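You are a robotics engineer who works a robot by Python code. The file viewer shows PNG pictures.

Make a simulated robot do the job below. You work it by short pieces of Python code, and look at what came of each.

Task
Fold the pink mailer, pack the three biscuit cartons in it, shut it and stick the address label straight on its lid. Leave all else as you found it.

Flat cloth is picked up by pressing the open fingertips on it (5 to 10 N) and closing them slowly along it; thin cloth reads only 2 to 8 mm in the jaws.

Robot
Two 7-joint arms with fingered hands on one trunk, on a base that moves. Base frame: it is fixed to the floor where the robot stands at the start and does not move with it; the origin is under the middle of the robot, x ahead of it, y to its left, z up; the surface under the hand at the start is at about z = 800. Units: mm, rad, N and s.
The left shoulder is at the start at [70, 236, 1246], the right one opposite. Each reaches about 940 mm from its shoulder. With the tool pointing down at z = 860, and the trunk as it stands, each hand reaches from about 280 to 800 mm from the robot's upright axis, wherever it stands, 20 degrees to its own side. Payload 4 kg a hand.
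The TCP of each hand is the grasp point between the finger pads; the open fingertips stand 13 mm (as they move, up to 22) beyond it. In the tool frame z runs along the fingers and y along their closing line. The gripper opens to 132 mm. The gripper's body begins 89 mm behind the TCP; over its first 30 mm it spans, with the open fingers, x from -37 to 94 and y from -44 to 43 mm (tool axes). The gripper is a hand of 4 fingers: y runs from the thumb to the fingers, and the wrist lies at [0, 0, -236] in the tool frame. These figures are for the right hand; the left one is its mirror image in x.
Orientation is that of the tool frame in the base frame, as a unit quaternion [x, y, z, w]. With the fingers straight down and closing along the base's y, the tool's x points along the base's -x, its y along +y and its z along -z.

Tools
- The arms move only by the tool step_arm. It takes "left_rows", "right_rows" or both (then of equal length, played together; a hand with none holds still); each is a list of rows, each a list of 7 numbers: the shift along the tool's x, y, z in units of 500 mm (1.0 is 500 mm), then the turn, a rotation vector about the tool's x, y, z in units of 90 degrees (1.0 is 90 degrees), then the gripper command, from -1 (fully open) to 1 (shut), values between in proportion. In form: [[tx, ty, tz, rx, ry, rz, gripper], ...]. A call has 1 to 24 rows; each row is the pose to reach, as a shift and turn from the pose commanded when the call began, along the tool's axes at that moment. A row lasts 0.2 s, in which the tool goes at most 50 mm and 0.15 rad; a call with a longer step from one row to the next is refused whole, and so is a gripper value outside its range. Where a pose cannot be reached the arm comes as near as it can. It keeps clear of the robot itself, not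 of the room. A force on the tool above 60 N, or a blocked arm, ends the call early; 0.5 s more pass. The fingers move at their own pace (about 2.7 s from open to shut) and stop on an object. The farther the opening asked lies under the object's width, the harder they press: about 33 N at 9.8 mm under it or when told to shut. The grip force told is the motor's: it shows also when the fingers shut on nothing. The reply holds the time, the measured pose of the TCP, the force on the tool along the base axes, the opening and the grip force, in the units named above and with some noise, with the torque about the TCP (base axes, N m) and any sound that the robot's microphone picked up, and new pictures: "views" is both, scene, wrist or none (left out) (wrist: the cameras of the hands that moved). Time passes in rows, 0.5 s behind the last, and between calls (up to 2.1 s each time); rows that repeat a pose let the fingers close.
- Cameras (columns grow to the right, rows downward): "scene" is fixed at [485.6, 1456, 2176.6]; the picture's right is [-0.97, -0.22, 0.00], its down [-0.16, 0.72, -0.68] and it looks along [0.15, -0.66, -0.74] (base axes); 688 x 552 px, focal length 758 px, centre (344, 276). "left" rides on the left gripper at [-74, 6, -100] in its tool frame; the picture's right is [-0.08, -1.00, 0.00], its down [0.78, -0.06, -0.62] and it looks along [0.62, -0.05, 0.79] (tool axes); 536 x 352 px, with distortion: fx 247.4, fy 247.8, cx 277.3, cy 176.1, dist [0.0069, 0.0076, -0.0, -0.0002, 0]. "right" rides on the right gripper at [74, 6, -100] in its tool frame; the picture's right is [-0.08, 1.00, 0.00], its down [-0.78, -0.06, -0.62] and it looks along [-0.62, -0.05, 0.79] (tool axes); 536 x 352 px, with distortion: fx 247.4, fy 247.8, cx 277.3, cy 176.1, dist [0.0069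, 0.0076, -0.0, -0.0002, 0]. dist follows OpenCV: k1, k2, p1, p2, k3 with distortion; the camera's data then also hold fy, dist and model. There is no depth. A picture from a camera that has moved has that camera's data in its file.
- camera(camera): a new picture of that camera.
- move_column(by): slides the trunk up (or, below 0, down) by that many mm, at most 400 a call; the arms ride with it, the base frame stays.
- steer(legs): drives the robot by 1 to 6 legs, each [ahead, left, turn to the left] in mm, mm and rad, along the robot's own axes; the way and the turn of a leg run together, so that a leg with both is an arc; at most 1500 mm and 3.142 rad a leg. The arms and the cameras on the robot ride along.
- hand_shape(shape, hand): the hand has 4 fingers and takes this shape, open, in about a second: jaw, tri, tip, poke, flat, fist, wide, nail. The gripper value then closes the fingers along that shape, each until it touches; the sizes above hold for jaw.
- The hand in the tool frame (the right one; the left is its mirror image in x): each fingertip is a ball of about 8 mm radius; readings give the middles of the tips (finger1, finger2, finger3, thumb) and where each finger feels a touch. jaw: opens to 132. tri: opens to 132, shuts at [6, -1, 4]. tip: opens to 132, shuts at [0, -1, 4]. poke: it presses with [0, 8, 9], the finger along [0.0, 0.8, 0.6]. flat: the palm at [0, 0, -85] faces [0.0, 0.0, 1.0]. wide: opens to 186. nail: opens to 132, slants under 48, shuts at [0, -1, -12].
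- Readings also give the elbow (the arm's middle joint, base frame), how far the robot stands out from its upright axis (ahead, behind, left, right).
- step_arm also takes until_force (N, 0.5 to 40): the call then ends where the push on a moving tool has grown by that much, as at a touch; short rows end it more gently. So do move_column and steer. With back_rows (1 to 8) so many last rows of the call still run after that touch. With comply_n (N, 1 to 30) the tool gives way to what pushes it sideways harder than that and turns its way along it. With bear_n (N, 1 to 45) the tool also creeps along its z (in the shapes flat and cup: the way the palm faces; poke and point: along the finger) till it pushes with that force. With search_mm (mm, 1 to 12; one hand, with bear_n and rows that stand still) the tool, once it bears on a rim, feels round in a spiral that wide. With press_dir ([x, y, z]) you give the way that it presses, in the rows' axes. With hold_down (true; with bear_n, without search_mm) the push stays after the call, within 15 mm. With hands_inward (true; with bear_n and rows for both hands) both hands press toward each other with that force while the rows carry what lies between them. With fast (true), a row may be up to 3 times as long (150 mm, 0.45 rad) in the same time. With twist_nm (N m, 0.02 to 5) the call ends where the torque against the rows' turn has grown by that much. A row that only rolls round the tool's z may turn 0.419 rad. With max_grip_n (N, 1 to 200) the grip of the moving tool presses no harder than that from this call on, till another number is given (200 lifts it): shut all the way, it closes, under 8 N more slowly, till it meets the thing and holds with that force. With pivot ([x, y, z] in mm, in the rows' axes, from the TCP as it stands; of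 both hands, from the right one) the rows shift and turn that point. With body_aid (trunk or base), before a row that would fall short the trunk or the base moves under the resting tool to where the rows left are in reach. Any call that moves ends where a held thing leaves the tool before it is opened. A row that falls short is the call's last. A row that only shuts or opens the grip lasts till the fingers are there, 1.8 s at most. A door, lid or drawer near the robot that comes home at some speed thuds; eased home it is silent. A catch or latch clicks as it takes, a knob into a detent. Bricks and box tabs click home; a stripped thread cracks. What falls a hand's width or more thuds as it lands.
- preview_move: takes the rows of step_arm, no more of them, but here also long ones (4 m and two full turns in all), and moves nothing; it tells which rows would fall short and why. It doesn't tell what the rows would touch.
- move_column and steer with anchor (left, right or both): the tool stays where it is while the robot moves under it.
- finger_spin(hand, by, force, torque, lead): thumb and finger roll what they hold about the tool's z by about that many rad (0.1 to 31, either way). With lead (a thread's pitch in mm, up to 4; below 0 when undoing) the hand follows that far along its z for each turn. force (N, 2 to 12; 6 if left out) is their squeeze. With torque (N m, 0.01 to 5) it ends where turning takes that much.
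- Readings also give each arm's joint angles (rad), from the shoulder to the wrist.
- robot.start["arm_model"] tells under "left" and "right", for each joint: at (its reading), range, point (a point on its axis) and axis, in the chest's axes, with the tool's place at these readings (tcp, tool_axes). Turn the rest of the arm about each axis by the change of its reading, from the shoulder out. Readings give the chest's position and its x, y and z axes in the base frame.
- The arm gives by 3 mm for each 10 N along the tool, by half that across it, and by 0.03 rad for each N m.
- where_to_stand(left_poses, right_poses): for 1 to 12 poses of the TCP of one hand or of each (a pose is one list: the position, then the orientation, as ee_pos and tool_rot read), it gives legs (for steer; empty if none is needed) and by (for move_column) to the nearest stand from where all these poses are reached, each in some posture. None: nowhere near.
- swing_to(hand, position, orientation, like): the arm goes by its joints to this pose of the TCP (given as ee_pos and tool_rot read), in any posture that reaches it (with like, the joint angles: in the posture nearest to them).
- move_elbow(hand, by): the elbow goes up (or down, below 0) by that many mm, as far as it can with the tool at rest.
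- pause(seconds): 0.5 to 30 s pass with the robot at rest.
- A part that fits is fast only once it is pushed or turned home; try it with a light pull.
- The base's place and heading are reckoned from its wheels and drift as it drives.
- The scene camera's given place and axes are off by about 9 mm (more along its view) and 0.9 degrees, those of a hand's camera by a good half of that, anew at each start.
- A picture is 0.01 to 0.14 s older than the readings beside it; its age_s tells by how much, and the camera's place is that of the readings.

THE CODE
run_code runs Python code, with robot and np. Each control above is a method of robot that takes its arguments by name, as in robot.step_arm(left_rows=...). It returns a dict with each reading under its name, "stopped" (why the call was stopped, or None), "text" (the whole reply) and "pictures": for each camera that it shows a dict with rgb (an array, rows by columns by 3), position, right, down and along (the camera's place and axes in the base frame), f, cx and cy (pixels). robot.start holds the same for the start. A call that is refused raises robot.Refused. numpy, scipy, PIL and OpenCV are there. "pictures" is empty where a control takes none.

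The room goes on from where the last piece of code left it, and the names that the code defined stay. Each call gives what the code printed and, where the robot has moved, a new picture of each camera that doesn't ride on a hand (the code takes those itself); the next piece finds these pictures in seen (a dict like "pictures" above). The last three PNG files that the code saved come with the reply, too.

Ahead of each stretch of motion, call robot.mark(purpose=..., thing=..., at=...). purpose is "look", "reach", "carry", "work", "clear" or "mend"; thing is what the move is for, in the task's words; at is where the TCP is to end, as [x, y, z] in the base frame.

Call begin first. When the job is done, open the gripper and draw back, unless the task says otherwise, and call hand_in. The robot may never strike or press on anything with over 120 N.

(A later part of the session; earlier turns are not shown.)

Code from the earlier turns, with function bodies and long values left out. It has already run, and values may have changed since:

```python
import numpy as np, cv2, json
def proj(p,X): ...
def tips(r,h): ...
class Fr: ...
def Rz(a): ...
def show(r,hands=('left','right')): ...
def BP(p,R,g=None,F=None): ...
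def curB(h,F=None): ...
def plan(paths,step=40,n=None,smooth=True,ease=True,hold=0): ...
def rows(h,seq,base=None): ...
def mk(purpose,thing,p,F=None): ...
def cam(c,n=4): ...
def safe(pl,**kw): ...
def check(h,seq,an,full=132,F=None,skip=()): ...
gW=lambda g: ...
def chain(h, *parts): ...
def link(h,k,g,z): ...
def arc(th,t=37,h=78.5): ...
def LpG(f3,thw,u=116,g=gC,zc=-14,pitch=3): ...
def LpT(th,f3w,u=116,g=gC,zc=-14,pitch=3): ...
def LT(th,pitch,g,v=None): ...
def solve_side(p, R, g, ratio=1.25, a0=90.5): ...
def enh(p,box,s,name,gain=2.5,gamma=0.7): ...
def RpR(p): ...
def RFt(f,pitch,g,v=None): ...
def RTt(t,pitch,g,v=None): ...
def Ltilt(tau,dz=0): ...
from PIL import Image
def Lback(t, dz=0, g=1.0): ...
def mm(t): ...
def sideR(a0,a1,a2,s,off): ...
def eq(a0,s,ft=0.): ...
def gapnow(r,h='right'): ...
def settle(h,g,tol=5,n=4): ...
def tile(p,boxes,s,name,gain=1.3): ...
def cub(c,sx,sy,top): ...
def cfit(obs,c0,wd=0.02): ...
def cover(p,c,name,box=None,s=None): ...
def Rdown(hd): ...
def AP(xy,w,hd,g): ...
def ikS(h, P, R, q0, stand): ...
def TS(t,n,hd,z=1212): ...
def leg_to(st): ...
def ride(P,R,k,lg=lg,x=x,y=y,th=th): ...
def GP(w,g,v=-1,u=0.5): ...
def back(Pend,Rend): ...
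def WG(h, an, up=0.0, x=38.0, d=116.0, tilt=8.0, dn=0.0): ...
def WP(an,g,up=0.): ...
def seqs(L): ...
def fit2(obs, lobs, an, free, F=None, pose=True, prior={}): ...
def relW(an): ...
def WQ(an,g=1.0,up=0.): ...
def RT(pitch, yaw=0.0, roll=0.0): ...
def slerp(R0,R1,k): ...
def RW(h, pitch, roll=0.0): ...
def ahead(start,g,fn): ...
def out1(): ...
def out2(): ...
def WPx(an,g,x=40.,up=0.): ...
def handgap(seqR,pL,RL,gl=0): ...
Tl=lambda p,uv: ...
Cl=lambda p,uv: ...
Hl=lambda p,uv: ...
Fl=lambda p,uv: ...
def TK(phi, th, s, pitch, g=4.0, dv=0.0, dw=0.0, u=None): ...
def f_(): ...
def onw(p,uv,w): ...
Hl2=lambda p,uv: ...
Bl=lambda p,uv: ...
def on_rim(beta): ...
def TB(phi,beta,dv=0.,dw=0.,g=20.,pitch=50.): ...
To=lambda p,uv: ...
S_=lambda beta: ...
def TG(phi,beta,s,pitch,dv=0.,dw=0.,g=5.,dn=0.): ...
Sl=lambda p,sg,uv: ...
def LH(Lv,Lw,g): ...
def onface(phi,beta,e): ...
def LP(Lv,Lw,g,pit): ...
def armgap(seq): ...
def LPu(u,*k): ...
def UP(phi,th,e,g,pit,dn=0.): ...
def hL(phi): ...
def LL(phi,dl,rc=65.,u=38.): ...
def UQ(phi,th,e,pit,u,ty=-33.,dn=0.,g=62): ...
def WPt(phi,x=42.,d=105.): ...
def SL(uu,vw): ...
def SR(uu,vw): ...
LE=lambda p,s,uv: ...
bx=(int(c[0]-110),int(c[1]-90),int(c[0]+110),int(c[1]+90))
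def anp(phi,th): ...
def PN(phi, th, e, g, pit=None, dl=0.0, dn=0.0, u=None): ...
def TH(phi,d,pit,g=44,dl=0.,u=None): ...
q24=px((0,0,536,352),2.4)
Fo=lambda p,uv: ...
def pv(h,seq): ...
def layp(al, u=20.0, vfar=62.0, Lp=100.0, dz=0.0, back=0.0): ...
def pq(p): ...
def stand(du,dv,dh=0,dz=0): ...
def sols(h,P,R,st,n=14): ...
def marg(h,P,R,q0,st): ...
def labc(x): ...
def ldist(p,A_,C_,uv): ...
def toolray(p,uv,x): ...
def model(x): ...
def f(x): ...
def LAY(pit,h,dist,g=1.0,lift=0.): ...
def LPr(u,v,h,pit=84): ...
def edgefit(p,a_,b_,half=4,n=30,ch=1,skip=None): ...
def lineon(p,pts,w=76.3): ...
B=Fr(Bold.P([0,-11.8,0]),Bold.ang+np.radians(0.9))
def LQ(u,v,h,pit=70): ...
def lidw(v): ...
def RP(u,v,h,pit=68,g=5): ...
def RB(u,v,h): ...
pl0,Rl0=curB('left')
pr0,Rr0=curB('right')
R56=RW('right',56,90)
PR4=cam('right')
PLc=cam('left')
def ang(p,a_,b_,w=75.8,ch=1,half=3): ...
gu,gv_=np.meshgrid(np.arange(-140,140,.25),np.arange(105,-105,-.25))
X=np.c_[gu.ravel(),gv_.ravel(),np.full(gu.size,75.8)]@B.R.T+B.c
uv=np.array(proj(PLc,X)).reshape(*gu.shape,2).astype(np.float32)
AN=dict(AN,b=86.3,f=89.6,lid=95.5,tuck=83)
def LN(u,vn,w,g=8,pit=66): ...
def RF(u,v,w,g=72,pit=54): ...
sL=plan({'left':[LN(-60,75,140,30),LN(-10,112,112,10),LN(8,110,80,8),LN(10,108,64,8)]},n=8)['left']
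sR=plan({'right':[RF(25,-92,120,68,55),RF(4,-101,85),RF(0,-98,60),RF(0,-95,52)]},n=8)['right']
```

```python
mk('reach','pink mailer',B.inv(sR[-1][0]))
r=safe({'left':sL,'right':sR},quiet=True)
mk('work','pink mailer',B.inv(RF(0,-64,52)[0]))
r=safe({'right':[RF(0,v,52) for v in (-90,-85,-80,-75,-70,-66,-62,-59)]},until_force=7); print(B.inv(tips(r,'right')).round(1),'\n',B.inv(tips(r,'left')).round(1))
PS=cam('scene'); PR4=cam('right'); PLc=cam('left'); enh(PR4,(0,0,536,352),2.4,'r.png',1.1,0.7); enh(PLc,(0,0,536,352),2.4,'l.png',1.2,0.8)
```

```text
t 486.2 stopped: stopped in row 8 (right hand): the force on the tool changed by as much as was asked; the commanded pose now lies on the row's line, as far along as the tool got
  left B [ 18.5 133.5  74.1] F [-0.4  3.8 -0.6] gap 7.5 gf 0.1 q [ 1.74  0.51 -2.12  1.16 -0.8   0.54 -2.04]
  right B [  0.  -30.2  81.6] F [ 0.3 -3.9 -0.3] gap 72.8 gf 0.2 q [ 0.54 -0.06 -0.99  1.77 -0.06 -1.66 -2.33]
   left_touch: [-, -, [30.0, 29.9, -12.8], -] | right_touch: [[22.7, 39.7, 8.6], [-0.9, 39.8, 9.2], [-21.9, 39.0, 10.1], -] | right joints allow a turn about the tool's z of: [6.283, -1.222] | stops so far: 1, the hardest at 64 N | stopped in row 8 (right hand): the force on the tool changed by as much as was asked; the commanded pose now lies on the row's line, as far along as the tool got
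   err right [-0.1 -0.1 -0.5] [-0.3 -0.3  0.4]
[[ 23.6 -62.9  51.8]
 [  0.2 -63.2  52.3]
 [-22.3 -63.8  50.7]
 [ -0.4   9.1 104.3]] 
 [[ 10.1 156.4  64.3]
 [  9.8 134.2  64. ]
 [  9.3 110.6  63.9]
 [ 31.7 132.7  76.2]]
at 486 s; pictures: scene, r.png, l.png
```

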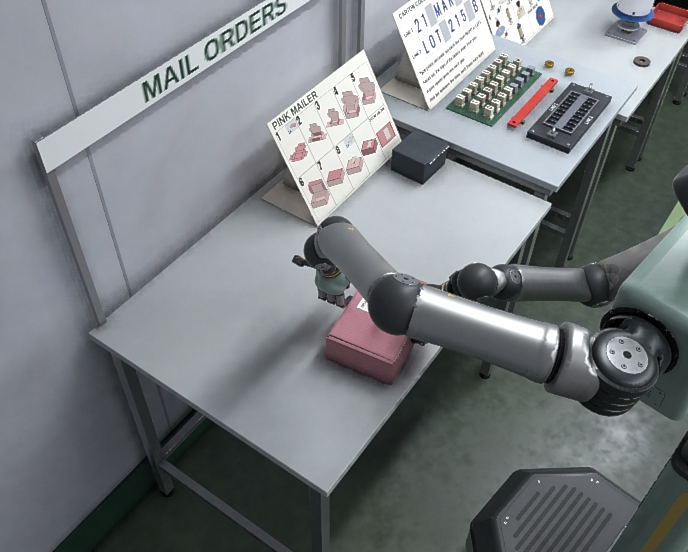

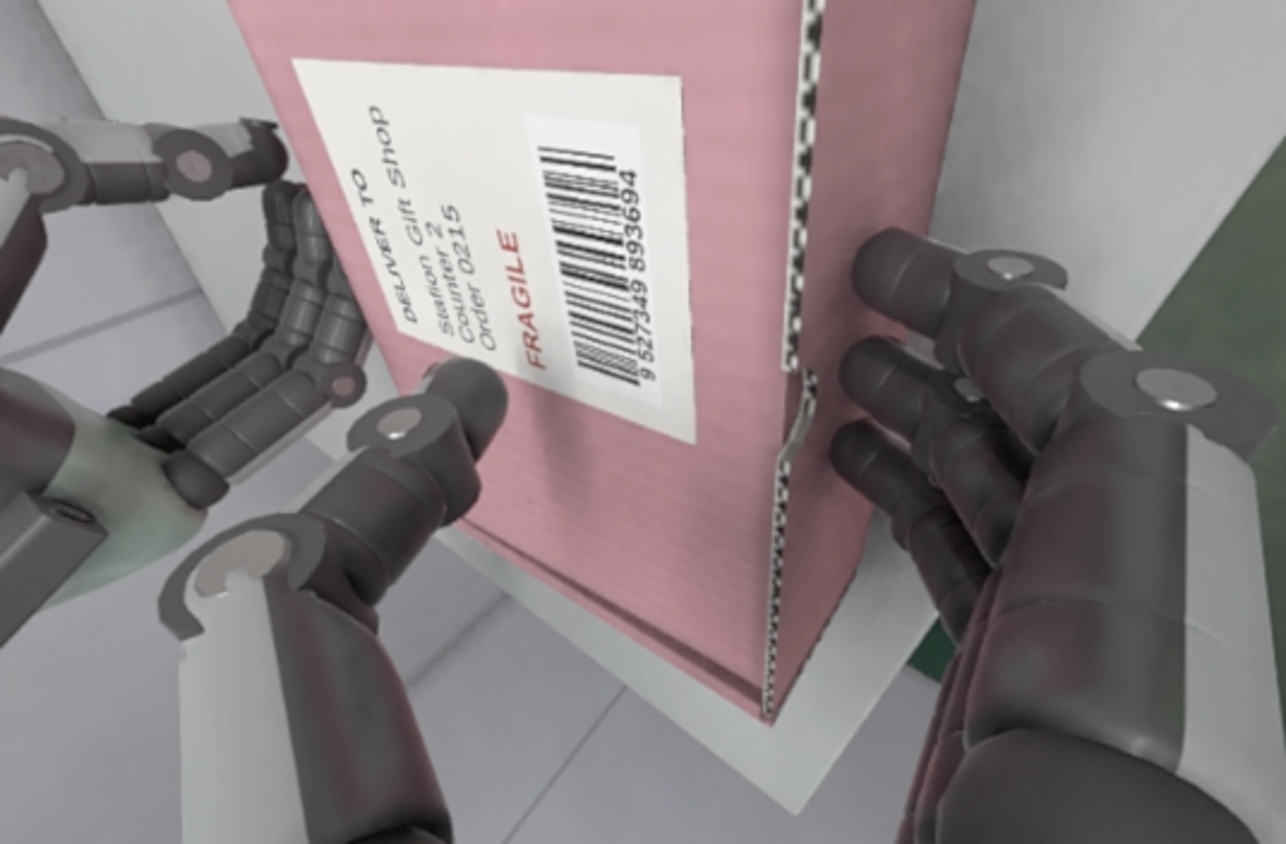

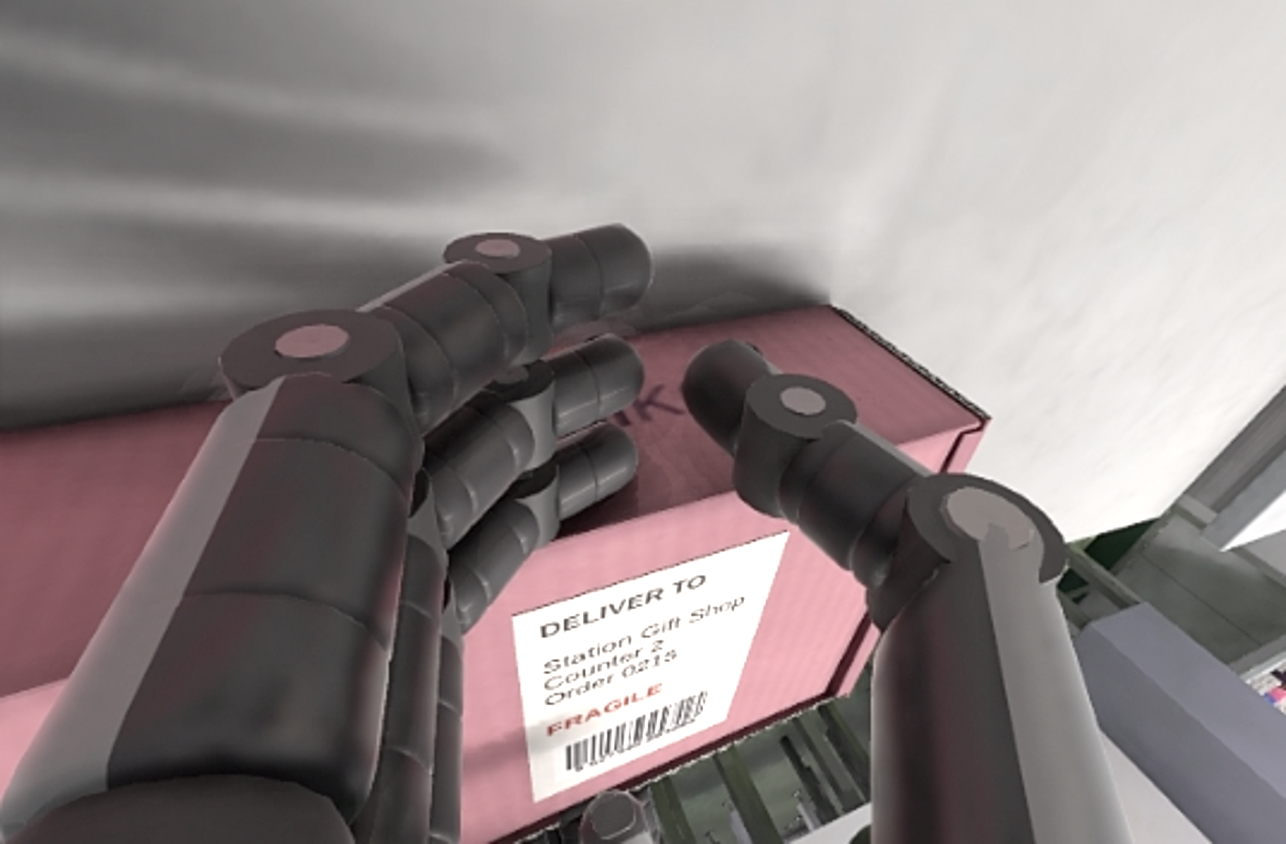

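```python
B=Fr(B.P([0,24,0]),B.ang); AN=dict(AN,b=89,f=90,lid=92.5,tuck=88)
pl0,Rl0=curB('left'); pr0,Rr0=curB('right')
sL=chain('left',([BP(pl0+[0,8,0],Rl0,gW(8))],1),([BP(pl0+[0,15,8],Rl0,gW(8))],1),([BP(pl0+[-15,16,60],Rl0,gW(20)),BP([-110,85,215],Rl0,gW(80)),BP([-200,20,260],Rl0,gW(130))],9))
sR=chain('right',([BP(pr0+[0,-9,0],Rr0,gW(72))],1),([BP(pr0+[0,-18,8],Rr0,gW(72))],1),([BP(pr0+[15,-22,60],Rr0,gW(76)),BP([90,-60,200],RW('right',50,90),gW(100)),BP([190,-45,245],RW('right',48,90),gW(130))],9))
print(check('left',sL,AN,186)[:3],check('right',sR,AN,186)[:3])
mk('clear','pink mailer',B.inv(sR[-1][0]))
r=safe({'left':sL,'right':sR})
PS=cam('scene'); PR4=cam('right'); PLc=cam('left'); enh(PR4,(0,0,536,352),2.4,'r.png',1.1,0.7); enh(PLc,(0,0,536,352),2.4,'l.png',1.1,0.8); enh(PS,bx,5,'s.png',1.0,0.8)
```

```text
[(0, 0.8, 'b', 'f3mid'), (1, 7.8, 'b', 'f3dip'), (2, 27.0, 'lid', 'f3tip')] [(0, 6.8, 'f', 'f3tip'), (1, 15.8, 'f', 'f3tip'), (2, 22.9, 'f', 'f3tip')]
t 489.7 stopped: None
  left B [-200.2   22.6  259.8] F [ 0.4  0.4 -1.2] gap 100.6 gf 0.1 q [ 2.3   1.07 -2.18  1.59 -1.3   0.63 -2.32]
  right B [189.6 -45.9 244.7] F [ 0.1  0.1 -0.2] gap 131.2 gf 0.0 q [ 0.51 -0.14 -0.38  2.11 -0.1  -1.91 -2.92]
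   left joints allow a turn about the tool's z of: [0.698, -5.236] | right joints allow a turn about the tool's z of: [6.283, 0.0] | stops so far: 1, the hardest at 64 N
   err left [-0.2  2.6 -0.2] [ 0.  -0.1 -0.1]
   err right [-0.4 -0.9 -0.3] [-0.1 -0.  -0.2]
at 490 s; pictures: scene, r.png, l.png, s.png
```

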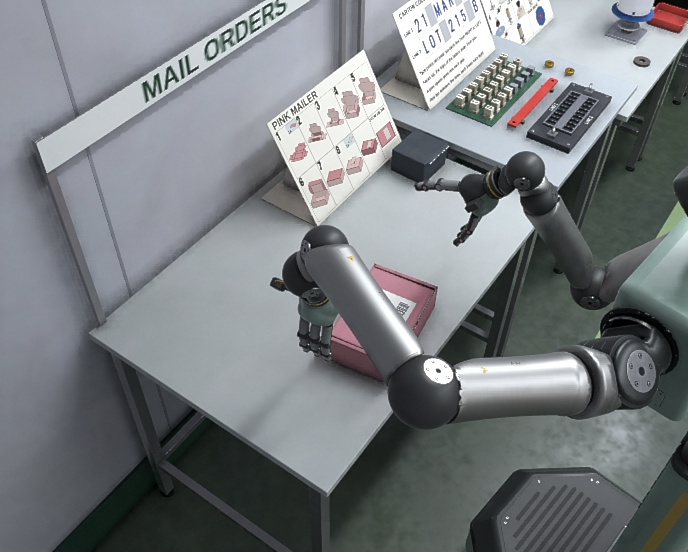

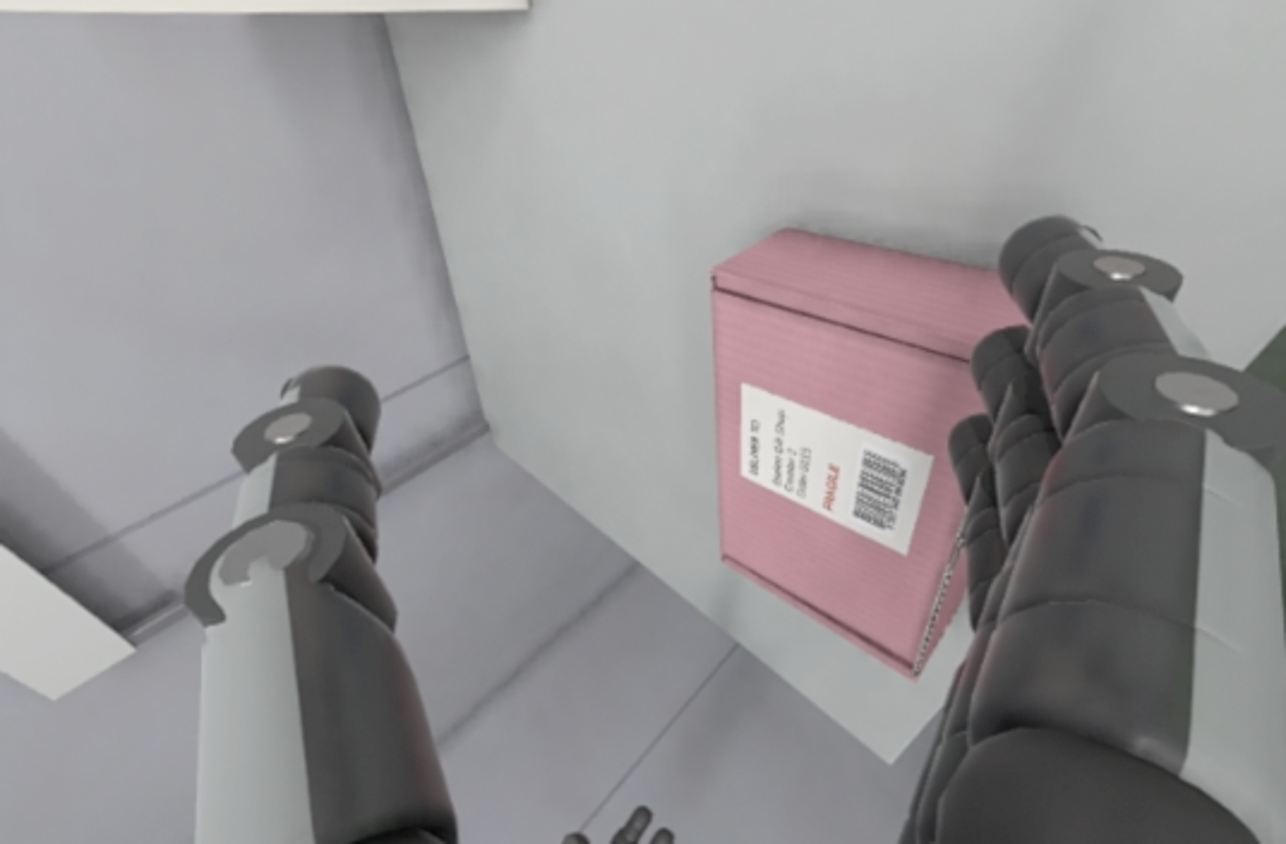

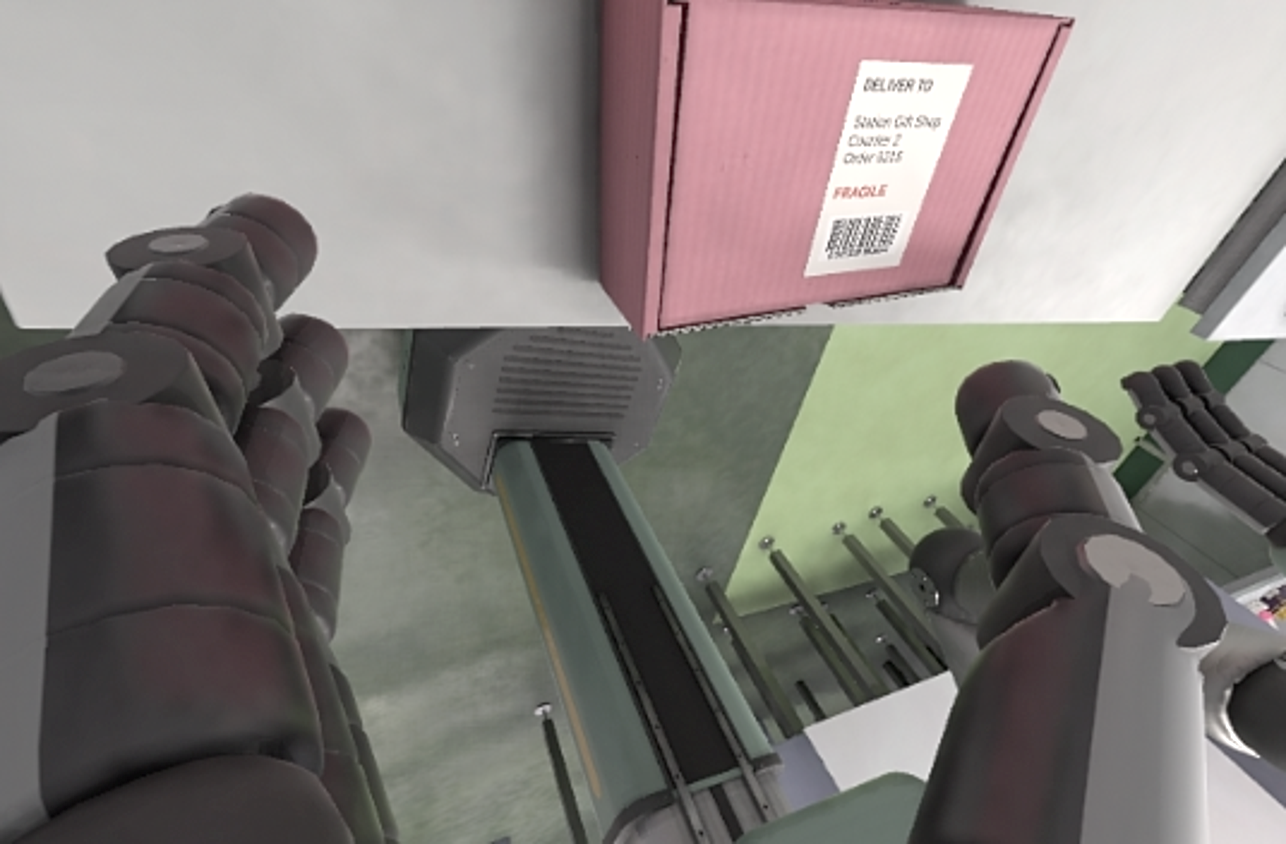

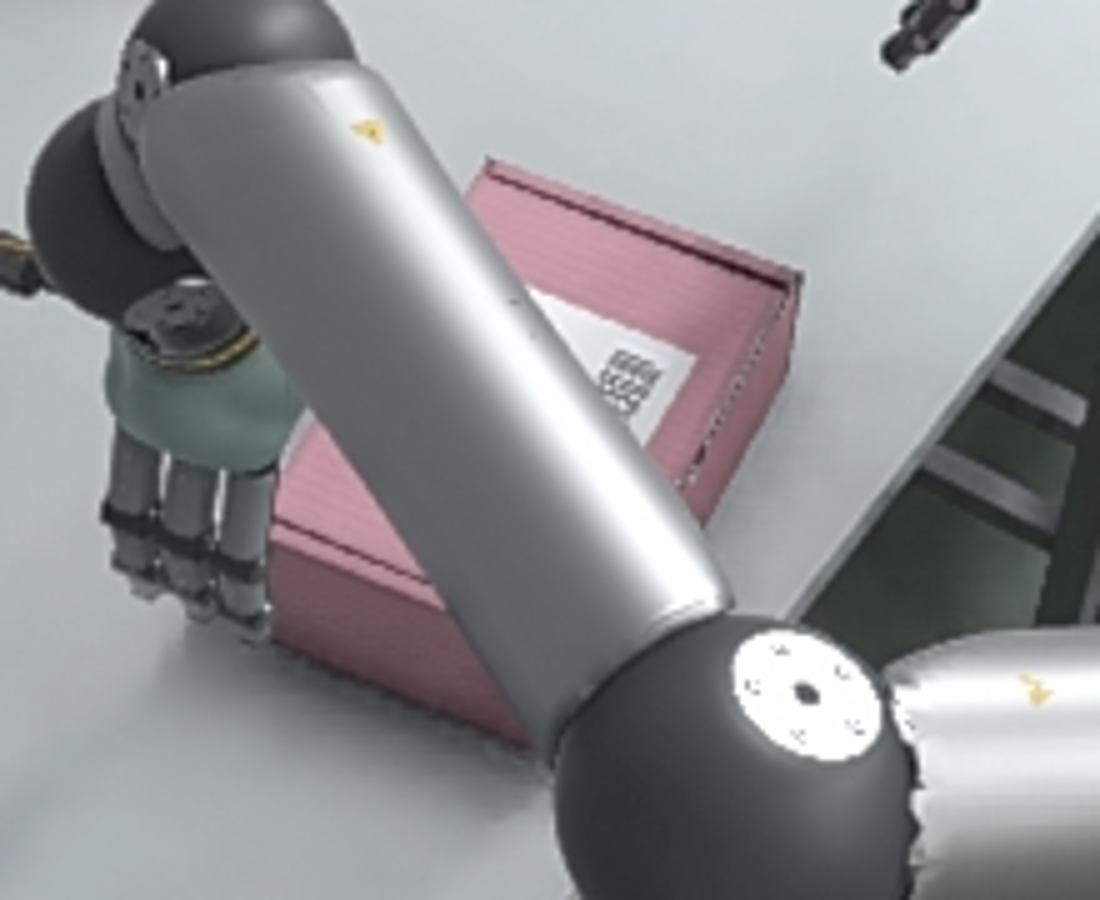

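```python
A0=PR4['rgb'].copy()
r=robot.pause(seconds=5); LAST=r; show(r)
PS=cam('scene'); PR5=cam('right'); PL5=cam('left')
b_=(285,85,425,295)
im=np.hstack([np.array(Image.fromarray(x).crop(b_).resize((560,840),Image.BICUBIC)) for x in (A0,PR5['rgb'])]); Image.fromarray(im).save('r.png')
enh(PL5,(235,0,460,150),5,'l.png',1.1,0.8)
S0=robot.start['pictures']['scene']['rgb']; b2=(250,0,688,260)
Image.fromarray(np.vstack([np.array(Image.fromarray(x).crop(b2).resize((876,520),Image.BICUBIC)) for x in (S0,PS['rgb'])])).save('s.png')
```

```text
t 495.1 stopped: None
  left B [-200.1   22.5  259.8] F [ 0.6  0.6 -0.1] gap 129.3 gf 0.1 q [ 2.3   1.07 -2.18  1.59 -1.3   0.63 -2.32]
  right B [189.6 -46.  244.7] F [ 0.2  1.1 -0.6] gap 131.2 gf 0.1 q [ 0.51 -0.14 -0.38  2.11 -0.1  -1.91 -2.92]
   left_mean force: [-0.01, -0.1, -0.04] | right_mean force: [-0.02, 0.02, -0.03] | stops so far: 1, the hardest at 64 N
at 495 s; pictures: scene, r.png, l.png, s.png
```

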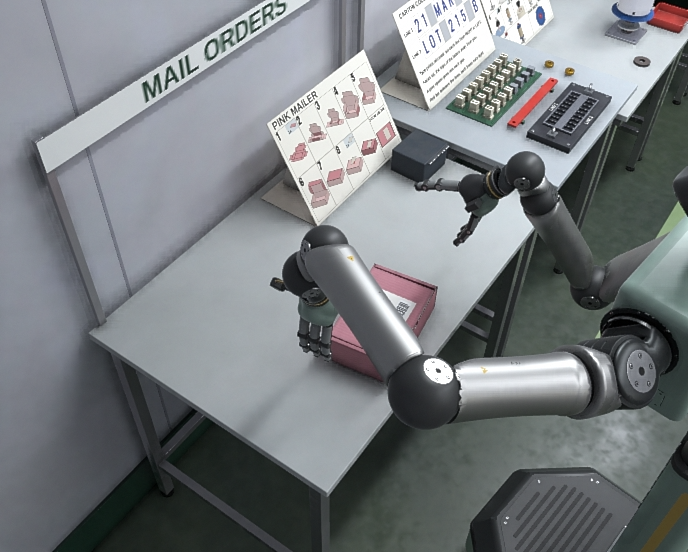

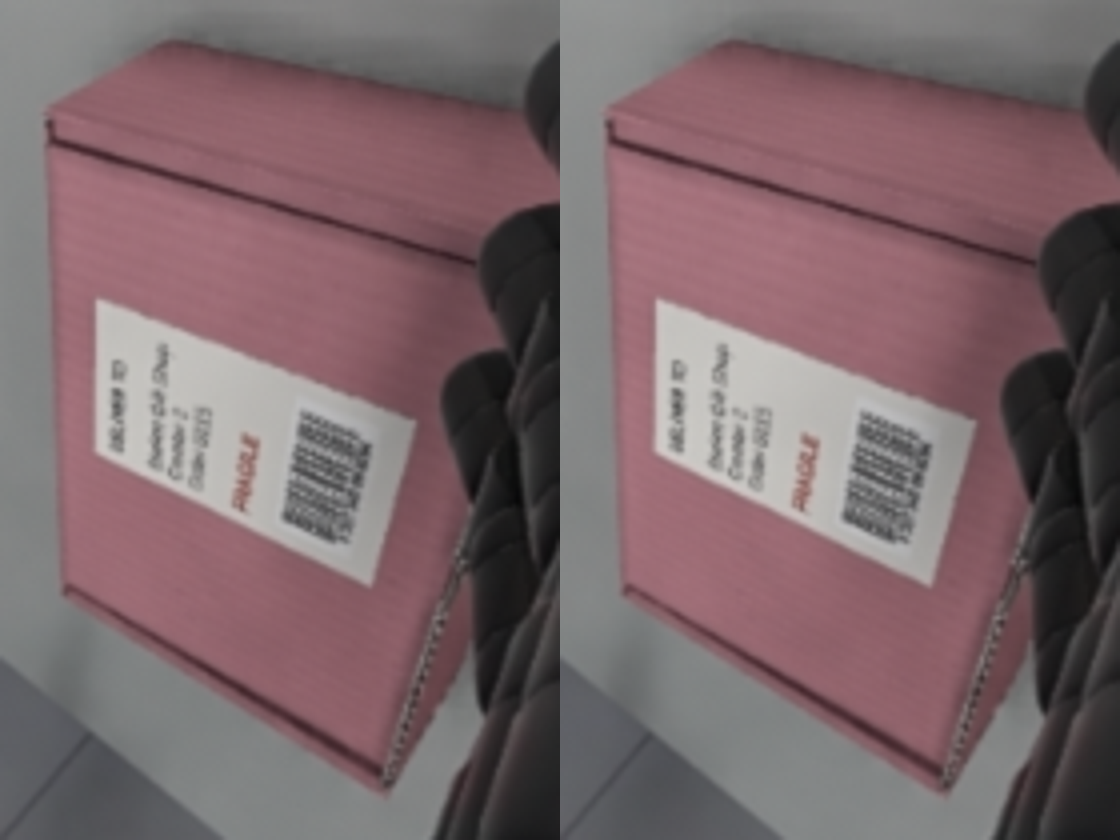

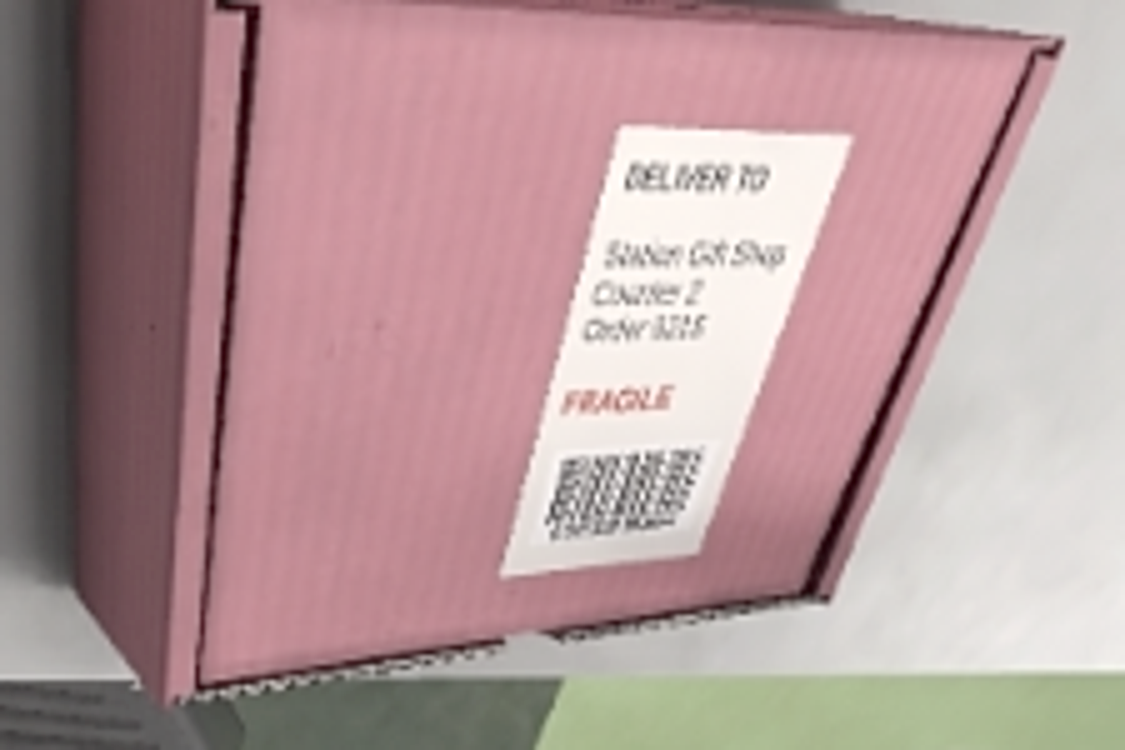

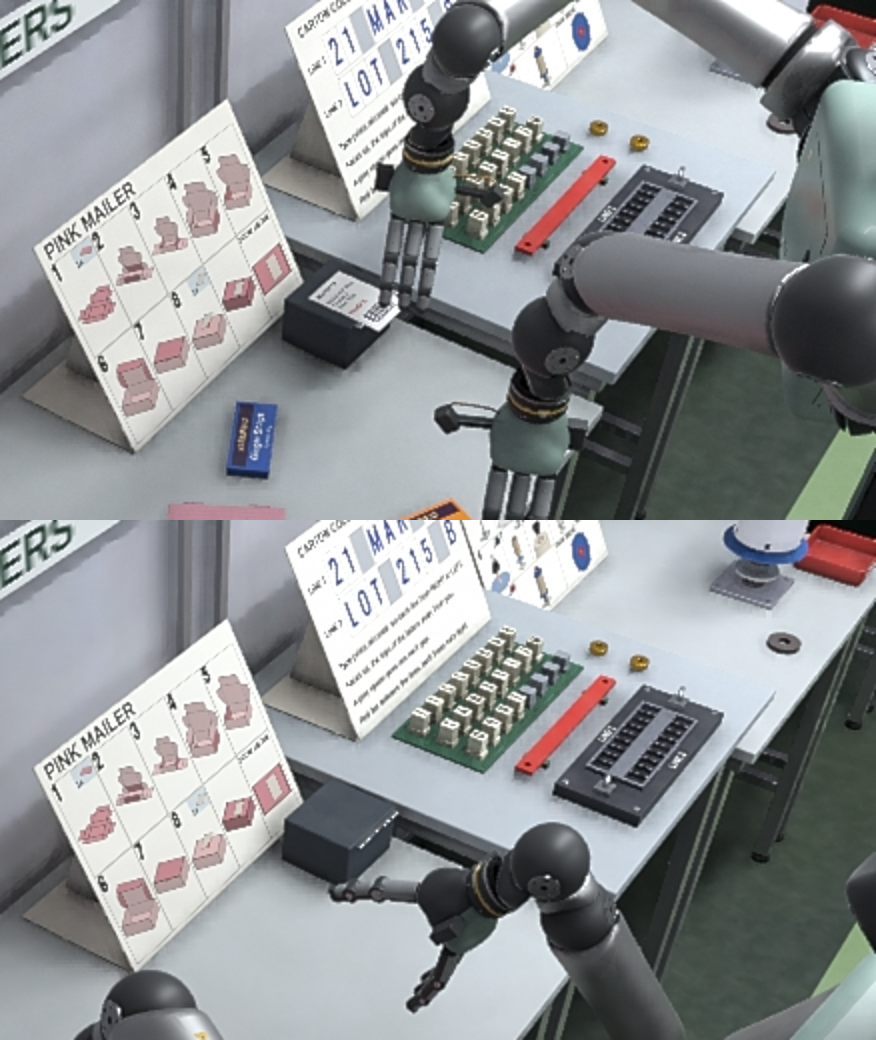

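Request:
hand_in()

```text
Handed in.
```

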